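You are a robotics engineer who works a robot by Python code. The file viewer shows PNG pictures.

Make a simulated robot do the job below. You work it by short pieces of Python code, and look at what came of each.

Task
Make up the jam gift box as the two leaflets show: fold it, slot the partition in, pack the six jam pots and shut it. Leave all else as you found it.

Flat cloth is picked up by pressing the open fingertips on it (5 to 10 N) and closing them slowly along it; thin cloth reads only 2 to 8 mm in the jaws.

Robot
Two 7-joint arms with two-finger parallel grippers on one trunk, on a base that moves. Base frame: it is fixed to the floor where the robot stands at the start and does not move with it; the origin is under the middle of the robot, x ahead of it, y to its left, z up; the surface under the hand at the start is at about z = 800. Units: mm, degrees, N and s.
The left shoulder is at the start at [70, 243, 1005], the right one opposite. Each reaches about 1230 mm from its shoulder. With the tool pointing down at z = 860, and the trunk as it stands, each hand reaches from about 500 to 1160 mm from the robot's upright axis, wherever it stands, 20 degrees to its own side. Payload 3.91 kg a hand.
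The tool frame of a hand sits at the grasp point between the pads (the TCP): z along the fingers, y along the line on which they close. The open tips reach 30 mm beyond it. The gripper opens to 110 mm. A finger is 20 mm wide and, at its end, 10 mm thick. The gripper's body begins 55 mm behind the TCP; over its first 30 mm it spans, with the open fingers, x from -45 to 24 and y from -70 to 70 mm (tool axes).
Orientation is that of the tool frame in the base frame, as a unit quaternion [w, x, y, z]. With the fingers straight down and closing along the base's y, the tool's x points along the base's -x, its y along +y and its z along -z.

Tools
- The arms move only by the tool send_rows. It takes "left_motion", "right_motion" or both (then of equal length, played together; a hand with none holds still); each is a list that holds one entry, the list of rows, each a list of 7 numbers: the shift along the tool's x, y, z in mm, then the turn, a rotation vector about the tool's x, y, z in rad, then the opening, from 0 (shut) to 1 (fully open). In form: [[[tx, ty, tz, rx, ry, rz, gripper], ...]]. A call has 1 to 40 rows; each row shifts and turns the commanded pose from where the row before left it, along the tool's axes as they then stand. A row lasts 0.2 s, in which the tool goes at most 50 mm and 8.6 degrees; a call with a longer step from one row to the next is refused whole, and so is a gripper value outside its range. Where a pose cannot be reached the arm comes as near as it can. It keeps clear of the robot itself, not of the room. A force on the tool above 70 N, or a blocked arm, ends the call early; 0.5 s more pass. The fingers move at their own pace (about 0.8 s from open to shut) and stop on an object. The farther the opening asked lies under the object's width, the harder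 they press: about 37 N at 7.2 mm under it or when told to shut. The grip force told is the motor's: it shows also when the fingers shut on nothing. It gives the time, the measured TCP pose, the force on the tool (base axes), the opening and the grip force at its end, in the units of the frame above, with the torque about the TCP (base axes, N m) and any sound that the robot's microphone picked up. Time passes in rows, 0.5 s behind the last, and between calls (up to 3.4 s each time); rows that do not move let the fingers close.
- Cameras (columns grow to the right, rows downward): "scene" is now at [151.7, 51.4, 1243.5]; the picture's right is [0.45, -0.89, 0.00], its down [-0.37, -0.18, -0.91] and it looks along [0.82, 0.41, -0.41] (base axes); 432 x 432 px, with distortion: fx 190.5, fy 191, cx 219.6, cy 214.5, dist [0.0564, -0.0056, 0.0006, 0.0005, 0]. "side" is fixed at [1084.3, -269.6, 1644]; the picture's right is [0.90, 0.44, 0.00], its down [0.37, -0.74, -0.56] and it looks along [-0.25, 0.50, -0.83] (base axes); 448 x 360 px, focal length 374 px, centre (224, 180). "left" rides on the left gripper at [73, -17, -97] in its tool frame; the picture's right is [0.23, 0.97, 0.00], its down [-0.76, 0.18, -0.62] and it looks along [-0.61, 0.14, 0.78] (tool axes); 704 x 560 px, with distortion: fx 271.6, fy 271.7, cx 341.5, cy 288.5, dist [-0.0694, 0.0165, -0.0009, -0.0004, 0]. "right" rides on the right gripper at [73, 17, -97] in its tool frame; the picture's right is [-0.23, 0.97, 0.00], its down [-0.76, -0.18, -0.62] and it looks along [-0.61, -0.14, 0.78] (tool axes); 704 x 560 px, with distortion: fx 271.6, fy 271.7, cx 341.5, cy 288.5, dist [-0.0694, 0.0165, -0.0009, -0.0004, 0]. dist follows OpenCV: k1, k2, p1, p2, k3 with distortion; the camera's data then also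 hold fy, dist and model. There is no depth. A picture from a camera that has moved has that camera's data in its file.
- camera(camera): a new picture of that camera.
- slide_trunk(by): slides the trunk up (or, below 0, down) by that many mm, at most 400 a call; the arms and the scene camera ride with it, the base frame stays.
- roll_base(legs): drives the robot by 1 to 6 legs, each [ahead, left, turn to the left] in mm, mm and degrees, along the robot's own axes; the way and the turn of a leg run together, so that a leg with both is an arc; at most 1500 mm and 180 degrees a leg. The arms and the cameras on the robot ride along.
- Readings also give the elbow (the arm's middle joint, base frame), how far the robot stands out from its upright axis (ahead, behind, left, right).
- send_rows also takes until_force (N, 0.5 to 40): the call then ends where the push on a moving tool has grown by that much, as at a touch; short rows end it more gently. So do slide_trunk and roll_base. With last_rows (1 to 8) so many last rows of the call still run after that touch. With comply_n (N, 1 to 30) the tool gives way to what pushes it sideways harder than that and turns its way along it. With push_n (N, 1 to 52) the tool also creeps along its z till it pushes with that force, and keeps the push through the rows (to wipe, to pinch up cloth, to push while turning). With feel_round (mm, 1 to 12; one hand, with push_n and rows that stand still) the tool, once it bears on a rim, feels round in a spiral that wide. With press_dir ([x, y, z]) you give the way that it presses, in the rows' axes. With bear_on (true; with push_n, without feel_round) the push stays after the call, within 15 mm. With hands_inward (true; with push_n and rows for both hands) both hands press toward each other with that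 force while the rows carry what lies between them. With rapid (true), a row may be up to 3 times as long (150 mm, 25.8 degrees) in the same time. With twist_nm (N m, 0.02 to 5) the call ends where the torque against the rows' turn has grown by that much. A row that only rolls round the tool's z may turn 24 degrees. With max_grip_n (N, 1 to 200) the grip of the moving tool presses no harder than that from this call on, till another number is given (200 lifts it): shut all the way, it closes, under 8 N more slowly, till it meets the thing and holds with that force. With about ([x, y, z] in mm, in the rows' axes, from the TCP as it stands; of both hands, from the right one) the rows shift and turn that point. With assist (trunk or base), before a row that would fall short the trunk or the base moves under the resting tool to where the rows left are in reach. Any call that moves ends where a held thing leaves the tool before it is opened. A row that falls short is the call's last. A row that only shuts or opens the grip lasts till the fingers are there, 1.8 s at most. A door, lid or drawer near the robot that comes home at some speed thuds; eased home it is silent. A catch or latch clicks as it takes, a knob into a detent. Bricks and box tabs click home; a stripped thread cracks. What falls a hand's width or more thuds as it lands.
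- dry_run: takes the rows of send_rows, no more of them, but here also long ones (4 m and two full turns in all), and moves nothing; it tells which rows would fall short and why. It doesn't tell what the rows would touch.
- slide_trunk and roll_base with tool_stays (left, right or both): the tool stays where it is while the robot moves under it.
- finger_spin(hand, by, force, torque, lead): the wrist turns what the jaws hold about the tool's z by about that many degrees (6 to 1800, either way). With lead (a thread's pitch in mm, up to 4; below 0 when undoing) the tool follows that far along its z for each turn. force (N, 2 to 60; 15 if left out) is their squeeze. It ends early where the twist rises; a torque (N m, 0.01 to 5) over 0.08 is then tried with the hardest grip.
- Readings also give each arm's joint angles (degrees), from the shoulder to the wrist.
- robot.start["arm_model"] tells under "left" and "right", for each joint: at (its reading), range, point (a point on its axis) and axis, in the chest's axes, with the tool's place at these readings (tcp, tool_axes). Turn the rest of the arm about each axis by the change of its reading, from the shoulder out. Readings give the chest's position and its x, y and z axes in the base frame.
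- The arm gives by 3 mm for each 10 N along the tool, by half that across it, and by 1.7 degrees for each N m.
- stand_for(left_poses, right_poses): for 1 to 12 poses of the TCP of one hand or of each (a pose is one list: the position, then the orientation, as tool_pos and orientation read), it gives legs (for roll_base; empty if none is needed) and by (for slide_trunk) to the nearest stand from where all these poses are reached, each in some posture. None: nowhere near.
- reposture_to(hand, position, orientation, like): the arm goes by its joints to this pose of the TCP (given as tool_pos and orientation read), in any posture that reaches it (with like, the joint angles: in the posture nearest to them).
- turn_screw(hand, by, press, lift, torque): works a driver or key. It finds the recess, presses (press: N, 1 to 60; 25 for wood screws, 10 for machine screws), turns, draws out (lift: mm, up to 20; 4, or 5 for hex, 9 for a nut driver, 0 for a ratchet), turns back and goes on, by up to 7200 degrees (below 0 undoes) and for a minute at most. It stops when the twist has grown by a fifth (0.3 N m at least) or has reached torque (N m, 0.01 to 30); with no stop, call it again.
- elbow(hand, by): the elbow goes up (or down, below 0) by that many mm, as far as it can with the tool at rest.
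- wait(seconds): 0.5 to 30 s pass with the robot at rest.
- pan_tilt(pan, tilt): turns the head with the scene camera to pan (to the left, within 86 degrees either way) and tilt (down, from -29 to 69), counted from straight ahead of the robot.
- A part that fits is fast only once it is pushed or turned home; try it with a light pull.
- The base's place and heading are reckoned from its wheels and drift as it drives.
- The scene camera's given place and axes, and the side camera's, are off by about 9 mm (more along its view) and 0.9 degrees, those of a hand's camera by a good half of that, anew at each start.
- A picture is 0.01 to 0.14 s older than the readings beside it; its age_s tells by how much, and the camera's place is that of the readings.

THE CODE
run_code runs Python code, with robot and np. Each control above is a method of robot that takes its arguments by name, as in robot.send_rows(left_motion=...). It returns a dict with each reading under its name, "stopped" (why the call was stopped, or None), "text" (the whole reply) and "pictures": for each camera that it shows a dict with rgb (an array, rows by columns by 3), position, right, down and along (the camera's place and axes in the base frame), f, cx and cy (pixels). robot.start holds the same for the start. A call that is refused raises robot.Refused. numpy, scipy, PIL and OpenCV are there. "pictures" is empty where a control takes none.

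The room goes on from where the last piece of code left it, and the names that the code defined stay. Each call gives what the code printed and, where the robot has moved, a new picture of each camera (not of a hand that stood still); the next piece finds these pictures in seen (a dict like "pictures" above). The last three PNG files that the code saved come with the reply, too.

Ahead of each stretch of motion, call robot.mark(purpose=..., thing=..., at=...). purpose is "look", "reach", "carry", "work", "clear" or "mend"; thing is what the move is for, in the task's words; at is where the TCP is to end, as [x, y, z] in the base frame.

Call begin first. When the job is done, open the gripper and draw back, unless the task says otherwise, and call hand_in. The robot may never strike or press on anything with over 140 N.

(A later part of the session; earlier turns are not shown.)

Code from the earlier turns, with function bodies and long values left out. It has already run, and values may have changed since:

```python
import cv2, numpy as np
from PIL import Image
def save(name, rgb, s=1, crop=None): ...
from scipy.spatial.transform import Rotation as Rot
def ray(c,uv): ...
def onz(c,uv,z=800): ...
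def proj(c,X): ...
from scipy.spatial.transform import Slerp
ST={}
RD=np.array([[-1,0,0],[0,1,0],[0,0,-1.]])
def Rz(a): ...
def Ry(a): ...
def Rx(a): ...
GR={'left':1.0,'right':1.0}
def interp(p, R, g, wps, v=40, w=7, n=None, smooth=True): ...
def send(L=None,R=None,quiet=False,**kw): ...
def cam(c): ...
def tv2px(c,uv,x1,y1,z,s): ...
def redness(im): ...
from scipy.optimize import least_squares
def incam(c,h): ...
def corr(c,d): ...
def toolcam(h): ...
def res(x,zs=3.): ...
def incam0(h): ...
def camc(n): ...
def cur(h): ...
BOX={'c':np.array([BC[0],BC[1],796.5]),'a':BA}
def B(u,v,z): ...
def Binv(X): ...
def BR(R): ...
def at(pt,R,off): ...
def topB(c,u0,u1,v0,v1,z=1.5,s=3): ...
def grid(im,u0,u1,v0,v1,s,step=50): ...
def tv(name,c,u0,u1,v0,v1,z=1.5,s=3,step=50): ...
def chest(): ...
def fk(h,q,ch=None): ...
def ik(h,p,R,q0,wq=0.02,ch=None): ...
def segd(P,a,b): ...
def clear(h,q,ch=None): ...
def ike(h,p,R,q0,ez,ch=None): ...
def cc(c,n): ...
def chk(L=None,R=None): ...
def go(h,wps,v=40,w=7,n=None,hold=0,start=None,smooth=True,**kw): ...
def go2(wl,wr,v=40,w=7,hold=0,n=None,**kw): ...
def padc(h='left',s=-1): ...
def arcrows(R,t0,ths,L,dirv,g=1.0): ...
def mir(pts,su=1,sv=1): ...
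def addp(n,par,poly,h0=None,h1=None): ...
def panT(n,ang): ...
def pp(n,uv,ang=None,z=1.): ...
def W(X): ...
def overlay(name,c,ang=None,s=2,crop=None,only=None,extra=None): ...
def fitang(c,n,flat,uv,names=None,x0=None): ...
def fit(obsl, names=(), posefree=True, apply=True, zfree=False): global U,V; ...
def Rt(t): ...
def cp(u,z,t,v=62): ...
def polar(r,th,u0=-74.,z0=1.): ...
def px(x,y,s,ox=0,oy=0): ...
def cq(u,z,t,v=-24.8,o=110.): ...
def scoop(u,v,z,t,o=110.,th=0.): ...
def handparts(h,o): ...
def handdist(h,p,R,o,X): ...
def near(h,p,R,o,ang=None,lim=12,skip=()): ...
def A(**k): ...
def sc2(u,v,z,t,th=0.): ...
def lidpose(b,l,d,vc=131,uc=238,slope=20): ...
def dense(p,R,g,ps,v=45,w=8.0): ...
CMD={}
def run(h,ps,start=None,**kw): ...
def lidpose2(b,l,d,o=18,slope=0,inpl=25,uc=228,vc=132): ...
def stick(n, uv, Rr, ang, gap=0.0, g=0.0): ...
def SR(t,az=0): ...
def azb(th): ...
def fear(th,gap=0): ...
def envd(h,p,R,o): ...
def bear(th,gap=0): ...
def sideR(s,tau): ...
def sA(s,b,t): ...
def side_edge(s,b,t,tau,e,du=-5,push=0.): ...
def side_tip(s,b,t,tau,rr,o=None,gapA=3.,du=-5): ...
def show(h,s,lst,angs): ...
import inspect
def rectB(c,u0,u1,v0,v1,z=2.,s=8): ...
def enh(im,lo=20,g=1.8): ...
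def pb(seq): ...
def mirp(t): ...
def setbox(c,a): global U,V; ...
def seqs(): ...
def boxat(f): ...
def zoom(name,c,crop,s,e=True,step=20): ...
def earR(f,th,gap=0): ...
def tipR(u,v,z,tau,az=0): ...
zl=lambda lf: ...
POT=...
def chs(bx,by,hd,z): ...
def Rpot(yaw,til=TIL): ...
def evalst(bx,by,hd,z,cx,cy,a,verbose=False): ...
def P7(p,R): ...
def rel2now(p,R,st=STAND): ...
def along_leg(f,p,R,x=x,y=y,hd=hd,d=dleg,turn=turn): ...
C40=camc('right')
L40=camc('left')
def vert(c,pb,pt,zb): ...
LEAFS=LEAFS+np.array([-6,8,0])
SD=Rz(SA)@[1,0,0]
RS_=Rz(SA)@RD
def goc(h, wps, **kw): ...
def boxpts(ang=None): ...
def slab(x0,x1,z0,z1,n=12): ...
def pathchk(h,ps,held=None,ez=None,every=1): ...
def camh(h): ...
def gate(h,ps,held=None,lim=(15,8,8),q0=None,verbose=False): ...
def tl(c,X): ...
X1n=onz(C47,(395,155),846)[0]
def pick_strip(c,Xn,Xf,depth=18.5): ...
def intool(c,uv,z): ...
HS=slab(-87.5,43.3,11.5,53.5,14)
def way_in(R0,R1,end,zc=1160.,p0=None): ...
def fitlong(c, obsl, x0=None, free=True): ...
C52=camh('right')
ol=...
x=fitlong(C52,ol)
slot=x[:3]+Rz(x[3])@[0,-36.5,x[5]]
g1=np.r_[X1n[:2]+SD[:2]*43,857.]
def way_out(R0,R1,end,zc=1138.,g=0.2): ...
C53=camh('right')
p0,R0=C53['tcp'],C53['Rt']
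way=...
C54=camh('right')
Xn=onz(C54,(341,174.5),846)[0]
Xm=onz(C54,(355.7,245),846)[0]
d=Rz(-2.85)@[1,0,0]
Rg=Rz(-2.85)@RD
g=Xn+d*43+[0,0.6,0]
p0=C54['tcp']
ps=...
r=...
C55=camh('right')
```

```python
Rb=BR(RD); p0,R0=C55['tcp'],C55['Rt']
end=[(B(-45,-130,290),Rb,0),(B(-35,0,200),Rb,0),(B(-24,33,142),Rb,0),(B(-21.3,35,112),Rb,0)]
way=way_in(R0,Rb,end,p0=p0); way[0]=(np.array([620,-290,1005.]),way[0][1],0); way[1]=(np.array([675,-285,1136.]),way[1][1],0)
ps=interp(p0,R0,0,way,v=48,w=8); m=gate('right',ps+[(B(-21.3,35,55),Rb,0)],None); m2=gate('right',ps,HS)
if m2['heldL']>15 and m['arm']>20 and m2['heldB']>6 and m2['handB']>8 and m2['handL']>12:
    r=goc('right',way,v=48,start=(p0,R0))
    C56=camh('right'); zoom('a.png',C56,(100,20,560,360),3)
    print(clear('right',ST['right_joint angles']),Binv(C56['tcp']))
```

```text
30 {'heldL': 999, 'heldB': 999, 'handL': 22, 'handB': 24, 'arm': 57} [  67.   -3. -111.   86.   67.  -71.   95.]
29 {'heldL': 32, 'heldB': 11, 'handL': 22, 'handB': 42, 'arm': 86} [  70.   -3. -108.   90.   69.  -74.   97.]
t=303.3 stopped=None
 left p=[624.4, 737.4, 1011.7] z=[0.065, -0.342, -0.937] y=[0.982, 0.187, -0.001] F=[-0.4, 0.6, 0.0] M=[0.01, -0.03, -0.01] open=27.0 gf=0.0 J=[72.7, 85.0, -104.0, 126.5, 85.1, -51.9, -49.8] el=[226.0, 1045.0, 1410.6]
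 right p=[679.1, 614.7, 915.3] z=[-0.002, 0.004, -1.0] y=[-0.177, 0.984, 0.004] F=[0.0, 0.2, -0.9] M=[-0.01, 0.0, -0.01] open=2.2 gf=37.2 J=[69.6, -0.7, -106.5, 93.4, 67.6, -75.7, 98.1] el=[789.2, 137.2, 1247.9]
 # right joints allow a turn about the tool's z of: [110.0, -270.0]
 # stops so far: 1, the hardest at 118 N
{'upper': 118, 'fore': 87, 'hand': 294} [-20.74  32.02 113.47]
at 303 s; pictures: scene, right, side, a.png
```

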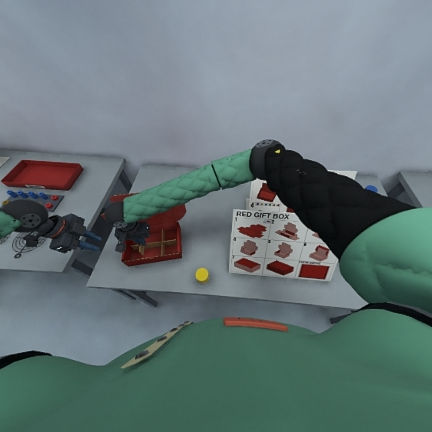

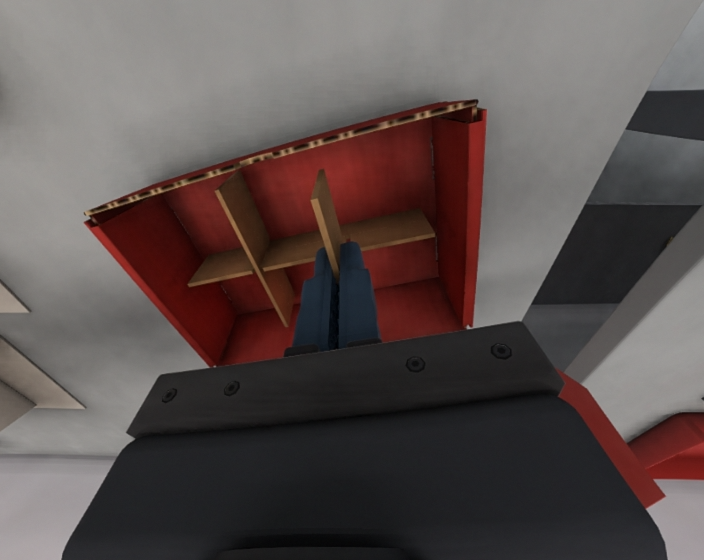

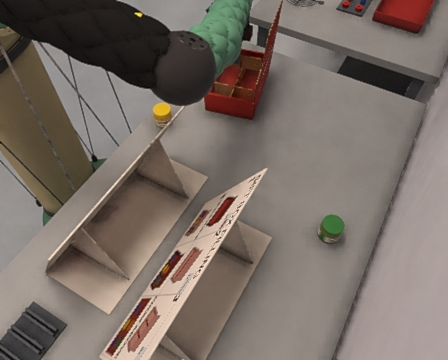

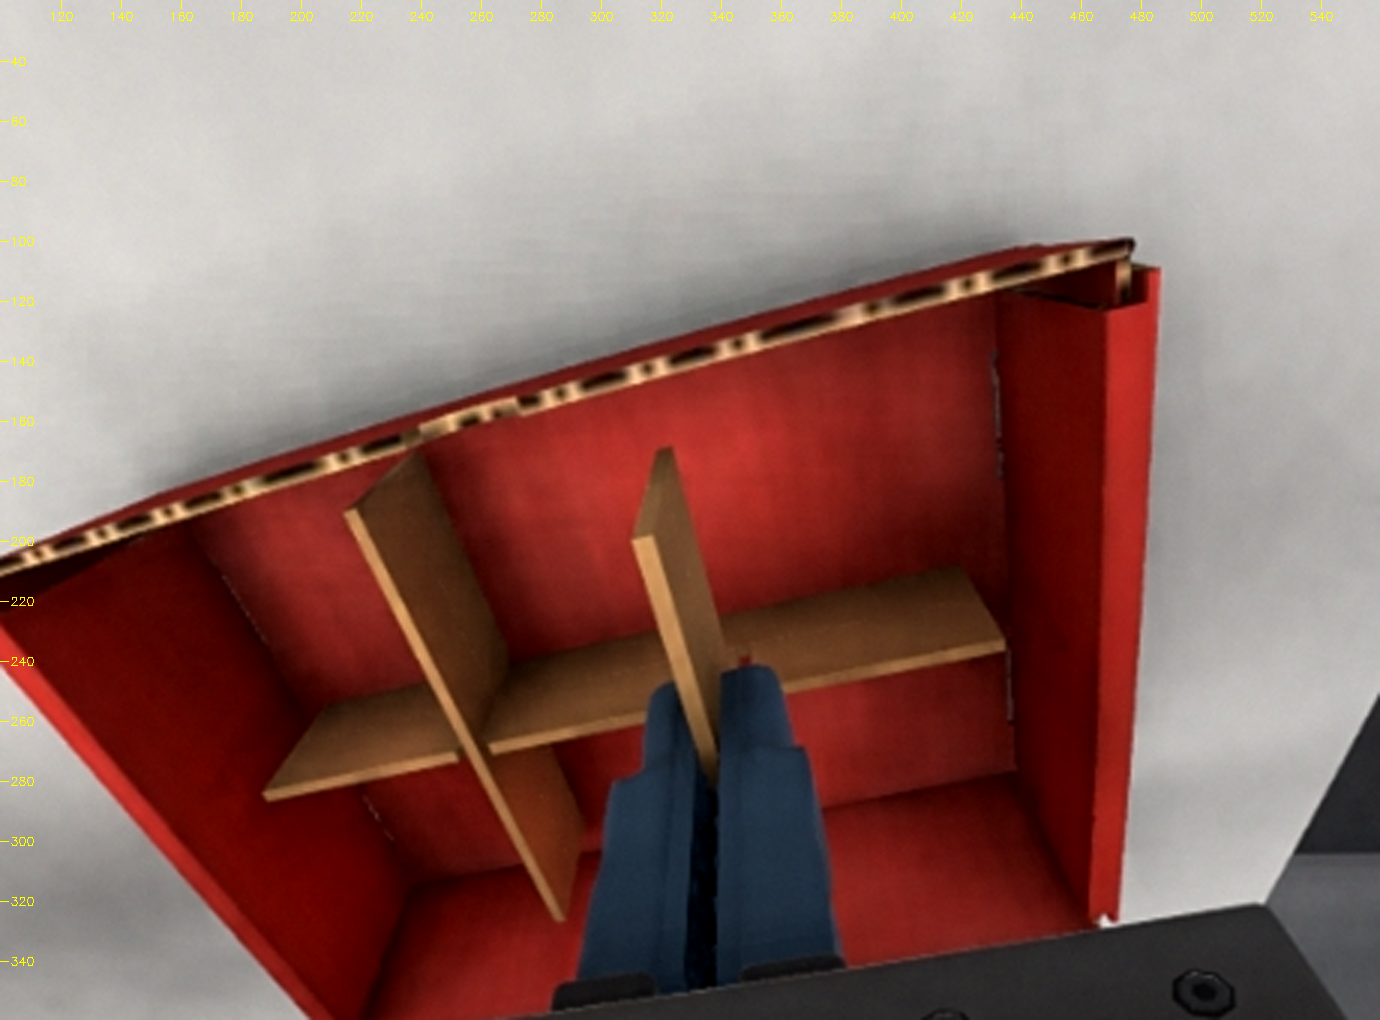

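```python
ol=[((-99.5,0,1),(188,284.7)),((99.5,0,1),(434.3,234.5)),((-41.5,0,1),(252,272)),((-31.5,0,1),(263,269.5)),((-99.5,-1.5,0),(208.5,254.5)),((99.5,-1.5,0),(419,208))]
x=fitlong(C56,ol); slot=x[:3]+Rz(x[3])@[0,36.5,x[5]]; st_=tl(C56,slot); print('slot top in tool',st_,x[3],np.degrees(np.arctan2(-C56['Rt'][1,0],-C56['Rt'][0,0])))
a_=onz(C56,(216.5,190.3),slot[2])[0]; b_=onz(C56,(286.5,326),slot[2])[0]; print('short strip',np.linalg.norm(a_-b_),Binv(a_),Binv(b_),Binv(x[:3]))
dx,dy=st_[0]+20.4,st_[1]+0.8; print(dx,dy)
if abs(dx)<6 and abs(dy)<8:
    robot.mark(purpose='work',thing='second short partition strip into the long one',at=B(-21,35,53).round().tolist())
    tot=st_[2]-8+2.5
    rows=[[dx*0.6,dy*0.6,3,0,0,0,0],[dx*0.4,dy*0.4,4,0,0,0,0]]+[[0,0,(tot-15)/11,0,0,0,0]]*11+[[0,0,2,0,0,0,0]]*4
    r=send(R=rows,until_force=6.5)
    C57=camh('right'); print(Binv(C57['tcp'])); zoom('a.png',C57,(0,60,620,420),2.2)
```

```text
[703.87 581.88 799.29  10.1  197.52  44.88] [ 0.3  0.3 -0.1  0.  -0.6 -0.3  0.2 -0.3 -0.4  0.4  0.6  0.2 -1.2 -0.7
  0.9]
slot top in tool [-20.34   1.37  70.29] 10.098739389364495 10.20937825263603
short strip 128.37871371749503 [-65.64 -39.08  43.17] [ 62.74 -39.58  43.17] [-0.75 -3.   -1.71]
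0.06366182184207148 2.165089229502999
t=307.0 stopped=None
 left p=[624.4, 737.4, 1011.8] z=[0.065, -0.342, -0.937] y=[0.982, 0.187, -0.001] F=[0.5, -0.2, -0.2] M=[0.02, -0.02, 0.05] open=27.0 gf=0.0 J=[72.6, 84.9, -104.0, 126.5, 85.1, -51.9, -49.8] el=[226.0, 1045.0, 1410.6]
 right p=[678.5, 617.2, 851.3] z=[-0.002, 0.002, -1.0] y=[-0.177, 0.984, 0.002] F=[-0.4, -1.3, 3.9] M=[0.0, -0.08, 0.05] open=2.2 gf=36.7 J=[65.8, -2.0, -108.9, 87.9, 64.9, -72.3, 96.1] el=[771.8, 145.3, 1212.7]
 # right joints allow a turn about the tool's z of: [110.0, -270.0]
 # stops so far: 1, the hardest at 118 N
[-18.51  35.98  51.27]
at 307 s; pictures: scene, right, side, a.png
```

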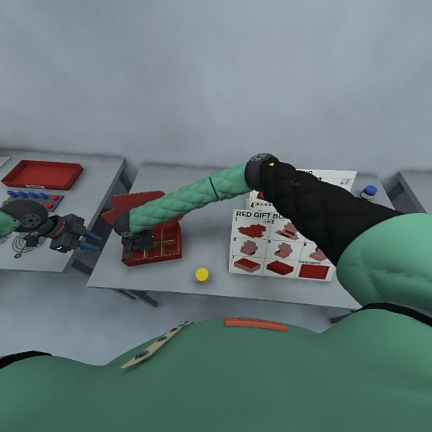

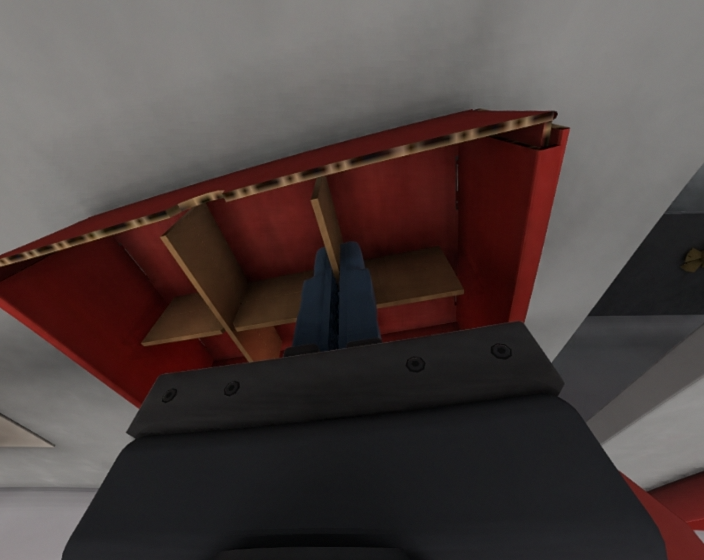

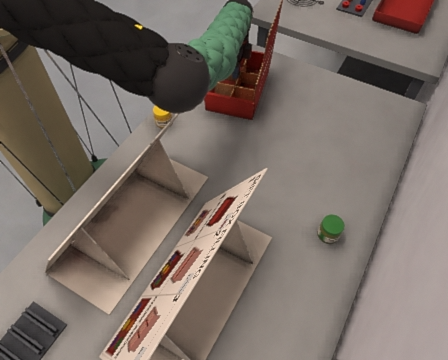

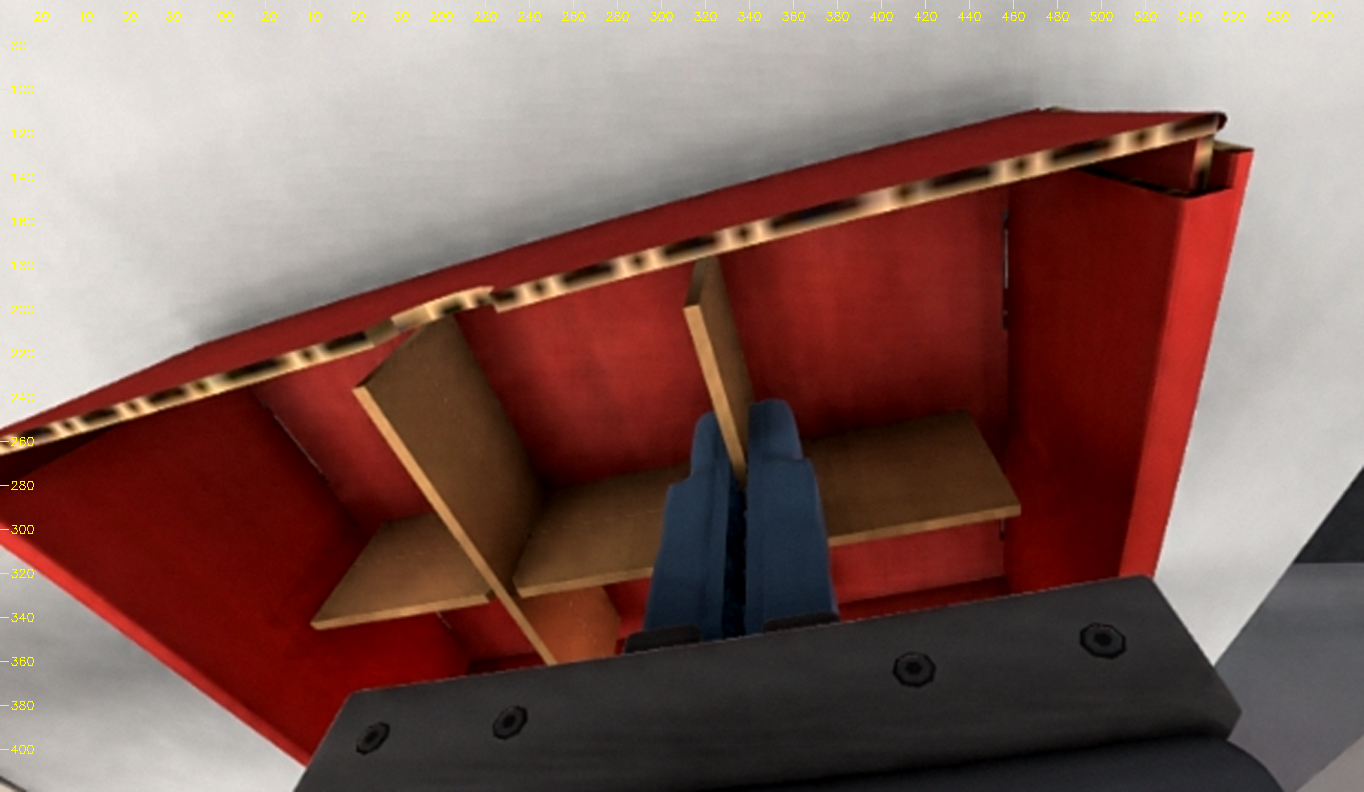

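```python
def circ(c,xy,z,r,n=72):
    a=np.linspace(0,2*np.pi,n); return proj(c,np.c_[xy[0]+r*np.cos(a),xy[1]+r*np.sin(a),np.full(n,z)])
def cdist(c,xy,z,r,uv):
    P=circ(c,xy,z,r,360); uv=np.array(uv,float).reshape(-1,2); d=np.linalg.norm(P[None]-uv[:,None],axis=2); return d.min(1)
def drawc(c,crop,s,cs):
    im=zoom(None,c,crop,s,step=10)
    for xy,z,r in cs:
        P=(circ(c,xy,z,r)-crop[:2]+0.5)*s-0.5; cv2.polylines(im,[np.round(P*8).astype(np.int32)],True,(0,255,255),1,cv2.LINE_AA,3)
    return im
a=zoom(None,C40,(305,262,370,335),10,step=5); b=zoom(None,L40,(210,255,275,328),10,step=5); Image.fromarray(np.hstack([a,b])).save('a.png')
zoom('b.png',C55,(205,305,295,380),9,step=5);
```

```text
at 307 s; pictures: a.png, b.png
```

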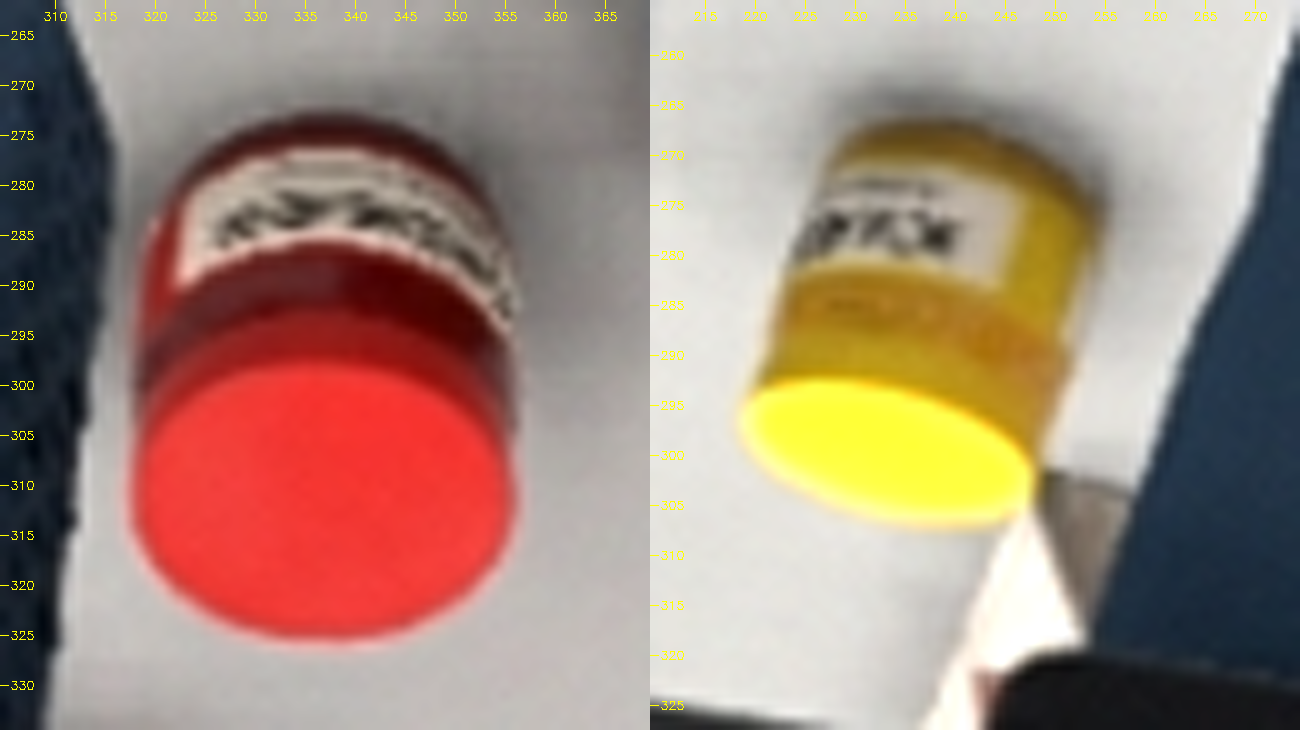

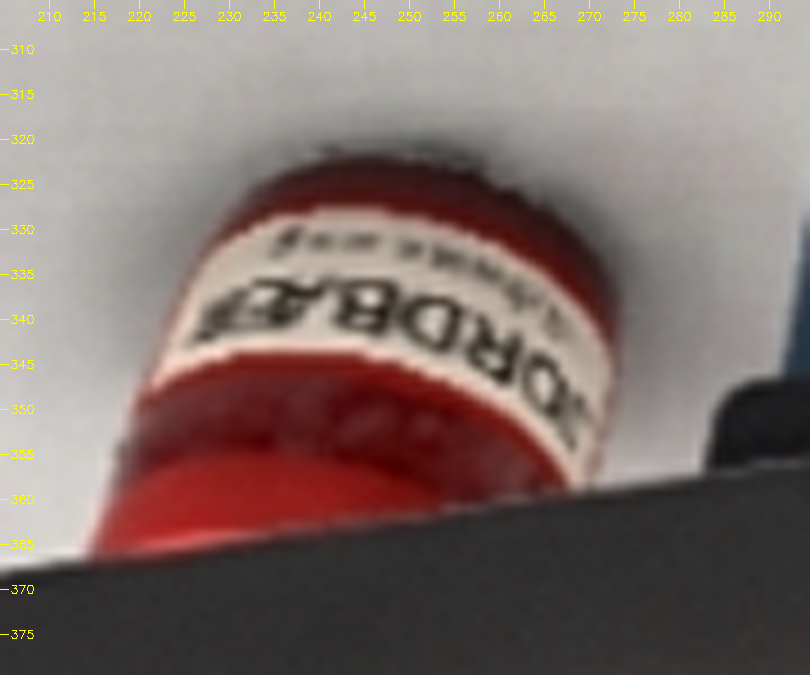

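```python
def potfit(c,top,base,lidlow,xy0):
    def f(x): return np.r_[cdist(c,x[:2],x[2],x[3],top),cdist(c,x[:2],802,x[4],base),cdist(c,x[:2],x[5],x[3],lidlow),(x[4]-x[3]-1)*0.5]
    s=least_squares(f,np.r_[xy0,853,24,25,842],diff_step=None,x_scale=1,method='trf',jac='3-point'); print(np.round(s.x,1),np.round(s.fun,1)); return s.x
def cdist(c,xy,z,r,uv):
    X=onz(c,np.array(uv,float).reshape(-1,2),z); return np.linalg.norm(X[:,:2]-xy,axis=1)-r
xr=potfit(C40,[(317.7,311),(356.2,310.5),(337,325.5),(337,297.6),(323,321),(350,321),(323,301.5),(351,301.5)],[(337,272.8),(326,276.5),(348,276.5)],[(337,292.5),(326,295.5),(348,296)],(746,-413))
xy_=potfit(L40,[(218.5,296),(247.7,303),(238,307),(228,292.3),(226,304),(240,295)],[(238,266.5),(230,268),(250,271)],[(231,286.5),(243,289)],(566,355))
a=drawc(C55,(195,305,295,380),7,[(xr[:2],802,xr[4]),(xr[:2],xr[5],xr[3]),(xr[:2],xr[2],xr[3])]); Image.fromarray(a).save('a.png')
```

```text
Traceback (most recent call last):
  File "code150", line 2, in f
    def f(x): return np.r_[cdist(c,x[:2],x[2],x[3],top),cdist(c,x[:2],802,x[4],base),cdist(c,x[:2],x[5],x[3],lidlow),(x[4]-x[3]-1)*0.5]
                           ~~~~~^^^^^^^^^^^^^^^^^^^^^^^
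  File "code150", line 5, in cdist
    X=onz(c,np.array(uv,float).reshape(-1,2),z); return np.linalg.norm(X[:,:2]-xy,axis=1)-r
  File "code2", line 20, in onz
    d=ray(c,uv); p=np.array(c['position'],float)
  File "code2", line 16, in ray
    n=cv2.undistortPointsIter(uv,Kmat(c),cdist(c),None,None,(cv2.TERM_CRITERIA_COUNT|cv2.TERM_CRITERIA_EPS,100,1e-9)).reshape(-1,2)
                                         ~~~~~^^^
TypeError: cdist() missing 4 required positional arguments: 'xy', 'z', 'r', and 'uv'
at 307 s; pictures: none, as the robot has not moved
```

```python
def cdist(c): return np.array(c['dist'],float) if c.get('dist') is not None else np.zeros(5)
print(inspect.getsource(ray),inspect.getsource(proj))
def rdist(c,xy,z,r,uv):
    X=onz(c,np.array(uv,float).reshape(-1,2),z); return np.linalg.norm(X[:,:2]-xy,axis=1)-r
def potfit(c,top,base,lidlow,xy0):
    def f(x): return np.r_[rdist(c,x[:2],x[2],x[3],top),rdist(c,x[:2],802,x[4],base),rdist(c,x[:2],x[5],x[3],lidlow),(x[4]-x[3]-1)*0.5]
    s=least_squares(f,np.r_[xy0,853,24,25,842]); print(np.round(s.x,1),np.round(s.fun,1)); return s.x
xr=potfit(C40,[(317.7,311),(356.2,310.5),(337,325.5),(337,297.6),(323,321),(350,321),(323,301.5),(351,301.5)],[(337,272.8),(326,276.5),(348,276.5)],[(337,292.5),(326,295.5),(348,296)],(746,-413))
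xy_=potfit(L40,[(218.5,296),(247.7,303),(238,307),(228,292.3),(226,304),(240,295)],[(238,266.5),(230,268),(250,271)],[(231,286.5),(243,289)],(566,355))
a=drawc(C55,(195,305,295,380),7,[(xr[:2],802,xr[4]),(xr[:2],xr[5],xr[3]),(xr[:2],xr[2],xr[3])]); Image.fromarray(a).save('a.png')
```

```text
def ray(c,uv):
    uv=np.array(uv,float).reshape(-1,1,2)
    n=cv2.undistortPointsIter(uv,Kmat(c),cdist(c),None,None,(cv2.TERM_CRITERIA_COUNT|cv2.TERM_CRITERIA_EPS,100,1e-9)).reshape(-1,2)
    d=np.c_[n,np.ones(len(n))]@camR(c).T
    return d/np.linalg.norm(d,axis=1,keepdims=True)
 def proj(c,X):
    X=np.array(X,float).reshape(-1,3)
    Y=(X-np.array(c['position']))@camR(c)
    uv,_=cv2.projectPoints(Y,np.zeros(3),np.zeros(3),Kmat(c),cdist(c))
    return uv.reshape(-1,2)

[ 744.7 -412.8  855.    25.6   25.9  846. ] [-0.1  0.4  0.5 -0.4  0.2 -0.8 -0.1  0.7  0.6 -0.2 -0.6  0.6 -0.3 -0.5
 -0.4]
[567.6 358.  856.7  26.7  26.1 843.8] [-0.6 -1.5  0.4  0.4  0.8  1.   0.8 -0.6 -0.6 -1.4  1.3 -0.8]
at 307 s; pictures: a.png
```

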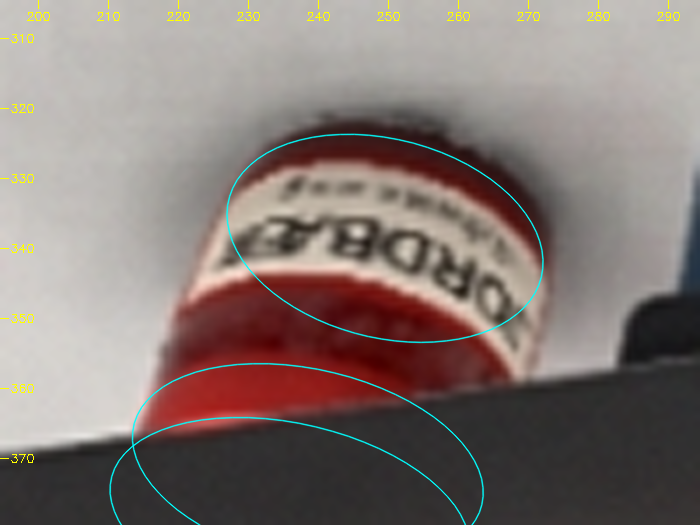

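```python
POT['red']=(744.7,-412.8); POT['yellow']=(567,357)
TIL=8; PTOP=855.; DEP=8.5
def Rp(yaw): return Rz(yaw)@Ry(-TIL)@RD
def graspP(xy,R,top=PTOP): return np.r_[xy,top-DEP]-30*R[:,2]
robot.mark(purpose='clear',thing='second short partition strip',at=(C57['tcp']+[0,0,60]).round().tolist())
r=send(R=[[0,0,-0.6,0,0,0,0.05],[0,0,-0.6,0,0,0,0.11],[0,0,0,0,0,0,0.16]],quiet=True)
C58=camh('right'); p0,R0=C58['tcp'],C58['Rt']; R1=Rp(0); gP=graspP(POT['red'],R1); OP=0.66
way=[(p0+[0,0,50],R0,0.17),(B(-30,0,190),R0,0.3)]+way_out(R0,R1,[(np.array([745,-320,1120.]),R1,OP),(gP+[0,0,120],R1,OP),(gP+[0,0,45],R1,OP)],g=OP)
ps=interp(p0,R0,GR['right'],way,v=48,w=8); m=gate('right',ps)
if m['handL']>15 and m['arm']>20 and m['handB']>5:
    robot.mark(purpose='reach',thing='red jam pot',at=gP.round().tolist())
    r=goc('right',way,v=48,start=(p0,R0))
    C59=camh('right'); Image.fromarray(drawc(C59,(230,150,450,350),4,[(POT['red'],PTOP,25.5),(POT['red'],802,26.5)])).save('a.png')
    S59=camc('scene'); zoom('b.png',S59,(100,200,200,275),9,step=10)
```

```text
30 {'heldL': 999, 'heldB': 999, 'handL': 30, 'handB': 35, 'arm': 54} [  80.   97. -120.  105.   75.  -43.   23.]
t=315.1 stopped=None
 left p=[624.4, 734.5, 1013.0] z=[0.068, -0.339, -0.938] y=[0.981, 0.192, 0.002] F=[0.5, 1.0, -0.2] M=[-0.01, 0.0, -0.01] open=27.0 gf=0.0 J=[77.2, 85.2, -107.8, 126.2, 86.7, -52.2, -50.9] el=[225.3, 1043.0, 1405.3]
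 right p=[745.0, -410.0, 921.3] z=[0.136, 0.002, -0.991] y=[-0.002, 1.0, 0.002] F=[-0.1, 0.7, -0.3] M=[-0.01, -0.01, 0.01] open=72.2 gf=0.0 J=[74.2, 97.3, -114.1, 106.7, 74.9, -44.2, 23.8] el=[340.0, -518.5, 1427.2]
 # right joints allow a turn about the tool's z of: [150.0, -190.0]
 # stops so far: 1, the hardest at 118 N
at 315 s; pictures: scene, right, side, a.png, b.png
```

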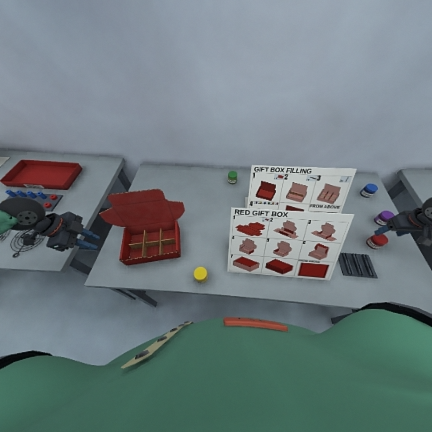

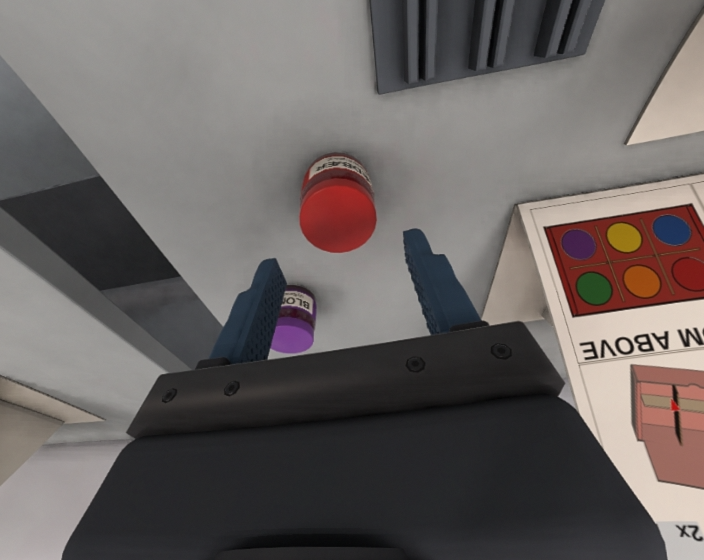

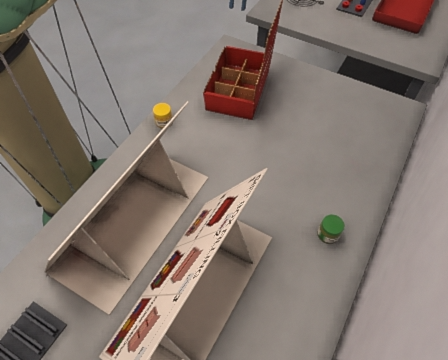

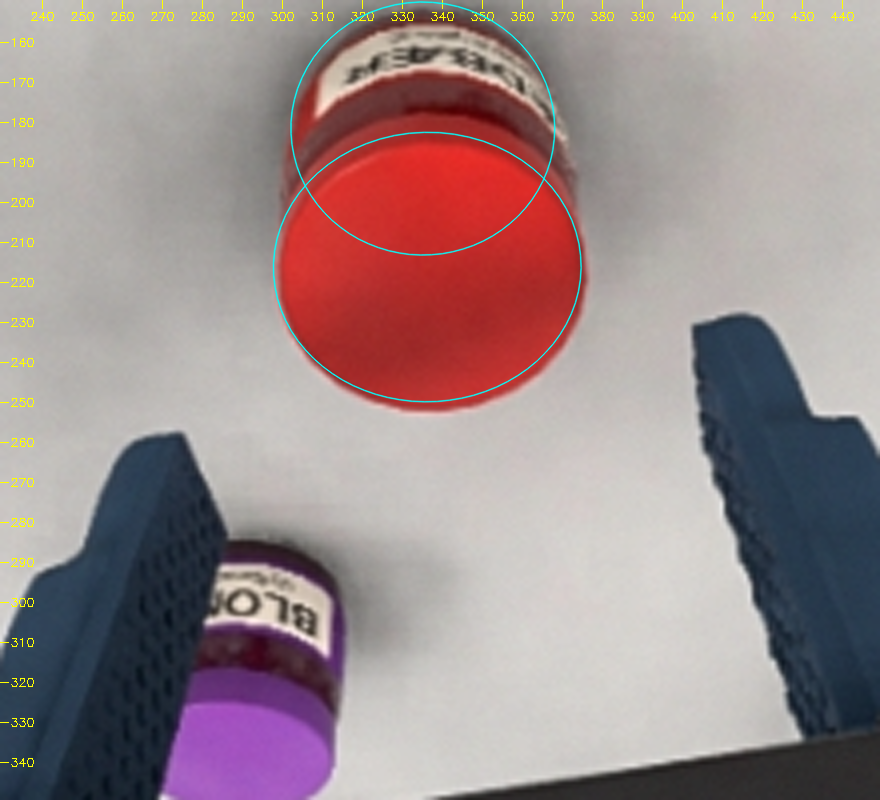

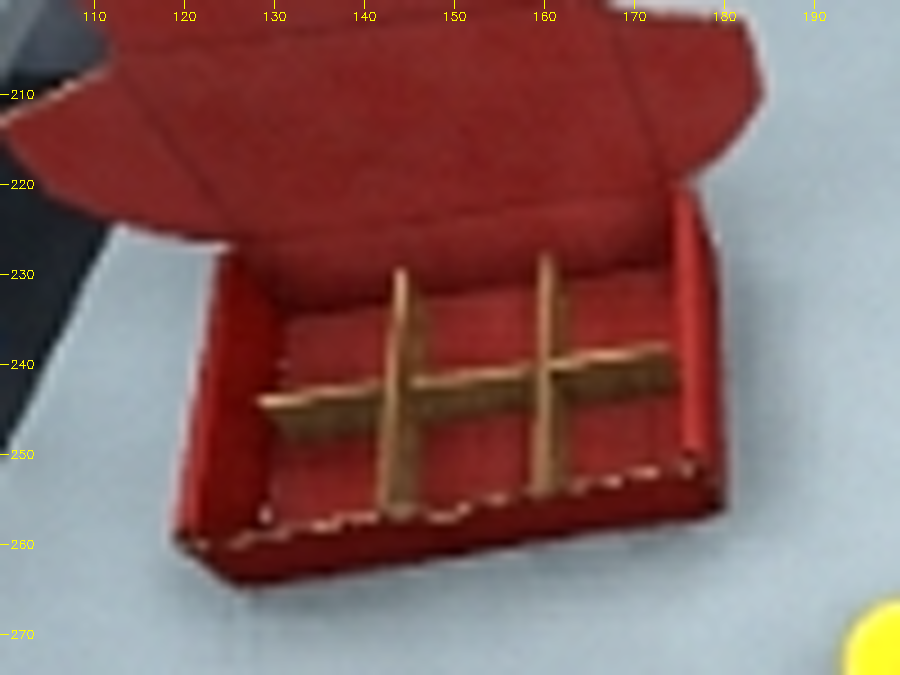

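```python
def lidfit(c,xy0,z=PTOP,show='a.png'):
    # rim of the lid where it stands against the table (far half), by colour saturation
    im=c['rgb'].astype(np.float32); sat=cv2.GaussianBlur((im.max(2)-im.min(2))/(im.max(2)+8),(0,0),0.6); xy=np.array(xy0,float)
    for it in range(3):
        az=np.arctan2(*(xy-np.array(c['position'])[:2])[::-1]); pts=[]
        for a in az+np.radians(np.linspace(-85,85,25)):
            rr=np.arange(14,38,0.1) if it==0 else np.arange(21,30,0.1); X=np.c_[xy[0]+rr*np.cos(a),xy[1]+rr*np.sin(a),np.full(len(rr),z)]; uv=proj(c,X).astype(np.float32)
            s=cv2.remap(sat,uv[None,:,0],uv[None,:,1],cv2.INTER_LINEAR)[0]; lo,hi=s[-8:].mean(),s[:8].mean()
            if hi-lo>0.2: pts.append(X[np.argmax(s<(lo+hi)/2),:2])
        pts=np.array(pts); s=least_squares(lambda x: np.r_[np.linalg.norm(pts-x[:2],axis=1)-x[2],(x[2]-25.6)*1.5],np.r_[xy,25.6],loss='soft_l1',f_scale=0.4); xy=s.x[:2]
    print('lid',np.round(s.x,1),len(pts),'rms',round(float(np.std(s.fun)),2))
    uv=proj(c,np.r_[xy,z])[0]; crop=[int(max(0,uv[0]-80)),int(max(0,uv[1]-90)),int(uv[0]+80),int(uv[1]+70)]
    if show: Image.fromarray(drawc(c,crop,4,[(xy,z,s.x[2]),(xy,802,26.3)])).save(show)
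    return xy
def pick_pot(c,xy,R,name,dest):
    g=graspP(xy,R); p0=c['tcp']; f=lambda z,t: np.r_[p0[:2]+(g[:2]-p0[:2])*t,z]
    ps=[(f(p0[2]-8,0.6),R,OP),(f(g[2]+22,1),R,OP),(f(g[2]+8,1),R,0.62),(f(g[2]+2,1),R,0.58),(g,R,0.55),(g,R,0.),(g,R,0.)]
    r=run('right',ps,start=(p0,c['Rt']),max_grip_n=22)
    if 46<r['right_opening']<55:
        robot.mark(purpose='carry',thing=name+' jam pot into its cell',at=np.round(dest).tolist())
        r=run('right',[(g+[0,0,z],R,0.) for z in (4,16,36)],start=CMD['right'])
    return r
CELL={'red':(36,67),'orange':(36,-2.5),'green':(36,-73),'blue':(-37,67),'yellow':(-37,-2.5),'purple':(-37,-73)}
def cellP(k,dz=0.,v=None): 
    R=Rp(BOX['a']); u,vv=CELL[k]; return graspP(B(u,vv if v is None else v,0)[:2],R,PTOP+2.2+dz)
xy=lidfit(C59,POT['red'])
print('purple',onz(C59,(293,339),855))
if np.linalg.norm(xy-POT['red'])<6:
    r=pick_pot(C59,xy,R1,'red',cellP('red'))
    C60=camh('right'); zoom('b.png',C60,(230,130,450,350),4)
```

```text
lid [ 746.9 -412.5   25.6] 25 rms 0.08
purple [[ 870.22 -490.11  855.  ]]
t=317.2 stopped=None
 left p=[624.2, 734.5, 1013.1] z=[0.068, -0.339, -0.938] y=[0.981, 0.192, 0.002] F=[0.1, -0.1, 0.2] M=[0.02, -0.01, -0.03] open=27.0 gf=0.1 J=[78.8, 85.0, -110.1, 125.9, 86.5, -51.5, -50.9] el=[228.2, 1044.3, 1411.2]
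 right p=[743.3, -412.9, 875.8] z=[0.144, 0.002, -0.99] y=[0.004, 1.0, 0.002] F=[-0.4, 0.1, 1.1] M=[0.02, -0.01, 0.02] open=52.3 gf=21.6 J=[68.7, 93.3, -114.6, 103.1, 73.3, -37.6, 26.7] el=[371.9, -516.1, 1421.4]
 # left_mean force: [-0.05, -0.34, 0.32]
 # right_mean force: [0.06, 0.28, 0.03]
 # right joints allow a turn about the tool's z of: [140.0, -200.0]
 # stops so far: 1, the hardest at 118 N
t=318.3 stopped=None
 left p=[624.2, 735.0, 1012.7] z=[0.068, -0.339, -0.938] y=[0.981, 0.192, 0.002] F=[1.5, 0.7, 0.4] M=[0.04, -0.04, 0.02] open=27.0 gf=0.0 J=[78.8, 84.9, -110.1, 125.9, 86.5, -51.5, -50.9] el=[228.2, 1044.3, 1411.2]
 right p=[744.0, -411.0, 912.9] z=[0.142, 0.002, -0.99] y=[0.004, 1.0, 0.002] F=[0.1, -0.1, -0.6] M=[0.05, 0.01, -0.02] open=52.3 gf=21.4 J=[69.6, 96.1, -111.5, 105.8, 74.3, -41.6, 25.2] el=[350.7, -517.1, 1434.4]
 # right joints allow a turn about the tool's z of: [140.0, -190.0]
 # stops so far: 1, the hardest at 118 N
at 318 s; pictures: scene, right, side, a.png, b.png
```

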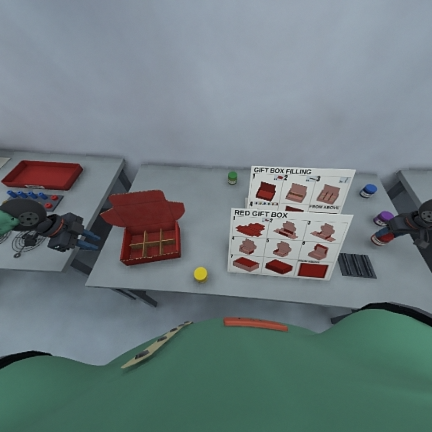

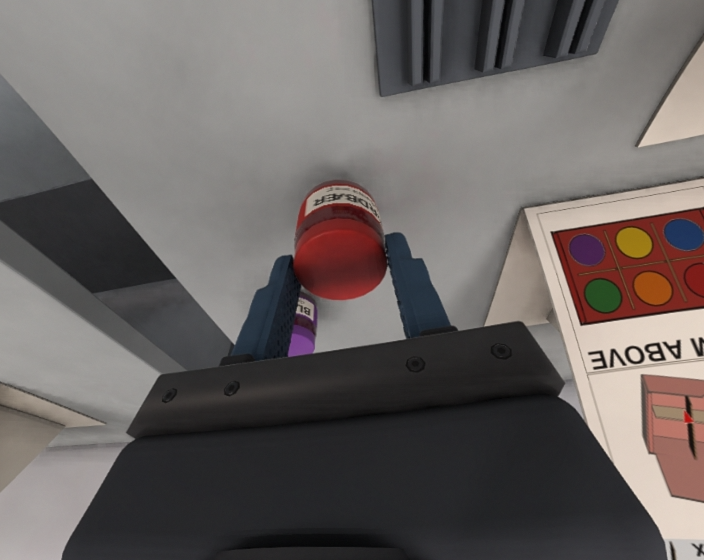

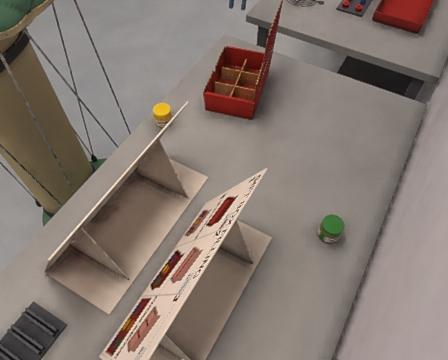

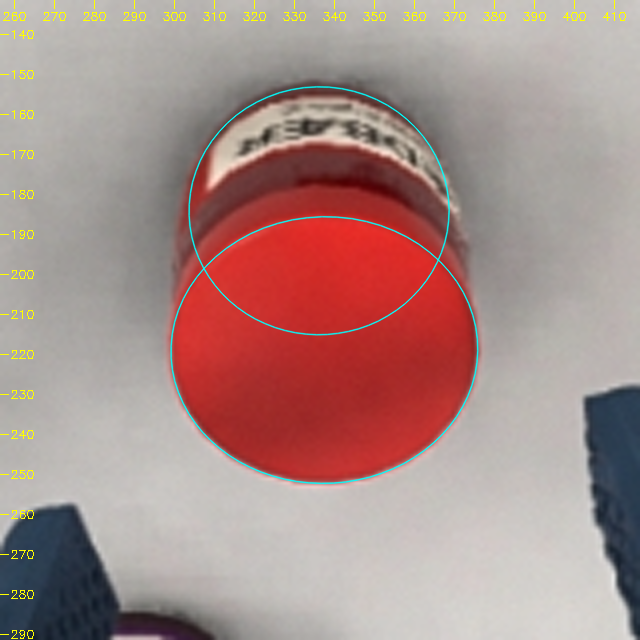

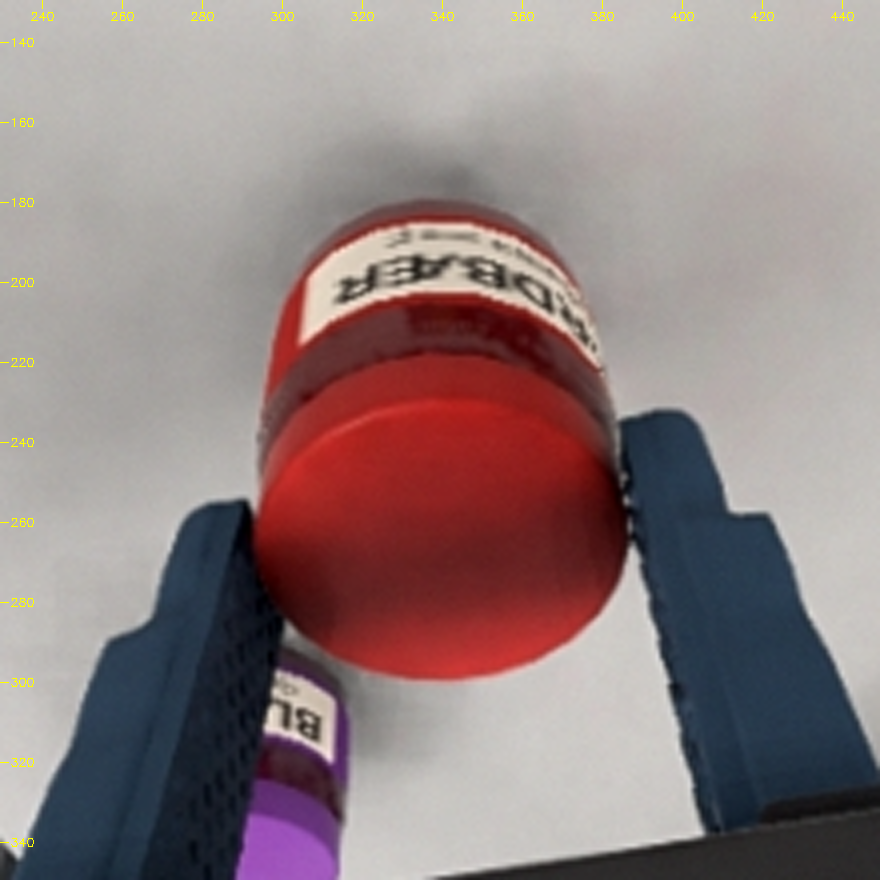

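```python
def inhand(c,pts,r=26.3):
    s=least_squares(lambda x: rdist(c,x[:2],x[2],r,pts),np.r_[c['tcp'][:2]+[4,0],c['tcp'][2]-21]); tip=c['tcp']+30*c['Rt'][:,2]
    print('lid top centre in tool',tl(c,s.x),'depth',round(s.x[2]-tip[2],1),'res',np.round(s.fun,1)); return s.x
inhand(C60,[(293.2,266),(386.5,259),(339,299.5),(338,229),(305,288),(373,286)])
for y,uv in ((-26.15,(291.5,254.5)),(26.15,(384.7,235))):
    print(proj(C60,C60['tcp']+C60['Rt']@[10,y,30])[0],uv, proj(C60,C60['tcp']+C60['Rt']@[-10,y,30])[0])
```

```text
lid top centre in tool [-2.89 -1.01 24.56] depth 5.8 res [-0.2  0.5  0.6 -0.  -0.1 -0.9]
[291.42 252.92] (291.5, 254.5) [302.52 280.31]
[382.75 233.8 ] (384.7, 235) [387.56 263.91]
at 318 s; pictures: none, as the robot has not moved
```

```python
PTOP=852.; DEP=6.
PART=dict(u=-1.,v=-2.5)
def partlines(z=46.2):
    u,v=PART['u'],PART['v']; return [W([[u,v-99,z],[u,v+99,z]])]+[W([[u-64,v+s*36.5,z],[u+64,v+s*36.5,z]]) for s in (1,-1)]
def potpts():
    a=np.linspace(0,2*np.pi,12,endpoint=False); R=Rp(0); c=30*R[:,2]+[0,0,DEP]
    return np.vstack([np.c_[c[0]+27*np.cos(a),27*np.sin(a),np.full(12,c[2]-h)] for h in (0,25,52)])@R
HP=potpts(); print(HP[:,2].max())
def hover_end(k,dz=58):
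    R=Rp(BOX['a']); u,v=CELL[k]; h=cellP(k,dz); hb=Binv(h)
    return [(B(-40,min(-140,v-130),290),R,0),(B(hb[0]-22,v-25,hb[2]+70),R,0),(B(hb[0]-4,v-2,hb[2]+22),R,0),(h,R,0)]
def look_cell(c,k,name='a.png'):
    u,v=CELL[k]; a=np.linspace(0,2*np.pi,13)[:-1]
    overlay(name,c,s=2,only=['front','back','outL','outR','inL','inR'],extra=partlines(),crop=(0,0,704,400)); print('tcp',np.round(Binv(c['tcp']),1),'target',np.round(Binv(cellP(k)),1),clear('right',ST['right_joint angles']))
p0,R0=C60['tcp'],C60['Rt']; R2=Rp(BOX['a'])
way=[(p0+[0,5,110],R0,0),(np.array([755,-320,1160.]),R0,0),(np.array([780,-140,1182.]),Rp(3),0),(np.array([785,40,1182.]),Rp(6),0),(np.array([735,290,1178.]),Rp(9),0)]+hover_end('red')
ps=interp(p0,R0,0,way,v=46,w=8); m=gate('right',ps,HP); m2=gate('right',ps+[(cellP('red'),R2,0.5)])
if m['heldL']>15 and m2['arm']>20 and m['heldB']>5 and m['handB']>5:
    r=goc('right',way,v=46,start=(p0,R0))
    C61=camh('right'); look_cell(C61,'red')
```

```text
79.31000488803399
32 {'heldL': 33, 'heldB': 14, 'handL': 77, 'handB': 7, 'arm': 77} [  67.   -4. -101.   86.   59.  -81.   94.]
33 {'heldL': 999, 'heldB': 999, 'handL': 77, 'handB': 5, 'arm': 43} [  63.   -5. -103.   82.   57.  -77.   92.]
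t=325.6 stopped=None
 left p=[624.1, 738.8, 1011.7] z=[0.066, -0.34, -0.938] y=[0.982, 0.189, 0.001] F=[-0.5, 1.0, 0.0] M=[-0.02, -0.01, 0.0] open=27.0 gf=0.0 J=[77.9, 84.9, -109.2, 126.7, 85.4, -51.6, -49.7] el=[225.5, 1043.2, 1414.0]
 right p=[720.2, 656.4, 931.1] z=[0.136, 0.023, -0.99] y=[-0.187, 0.982, -0.003] F=[0.2, -0.6, -1.4] M=[0.0, 0.01, 0.0] open=52.3 gf=21.4 J=[67.8, -3.5, -102.1, 88.4, 59.3, -80.0, 95.5] el=[778.8, 164.3, 1236.4]
 # right joints allow a turn about the tool's z of: [110.0, -270.0]
 # stops so far: 1, the hardest at 118 N
tcp [ 29.3  66.6 130.8] target [31.8 67.  76.9] {'upper': 101, 'fore': 88, 'hand': 336}
at 326 s; pictures: scene, right, side, a.png
```

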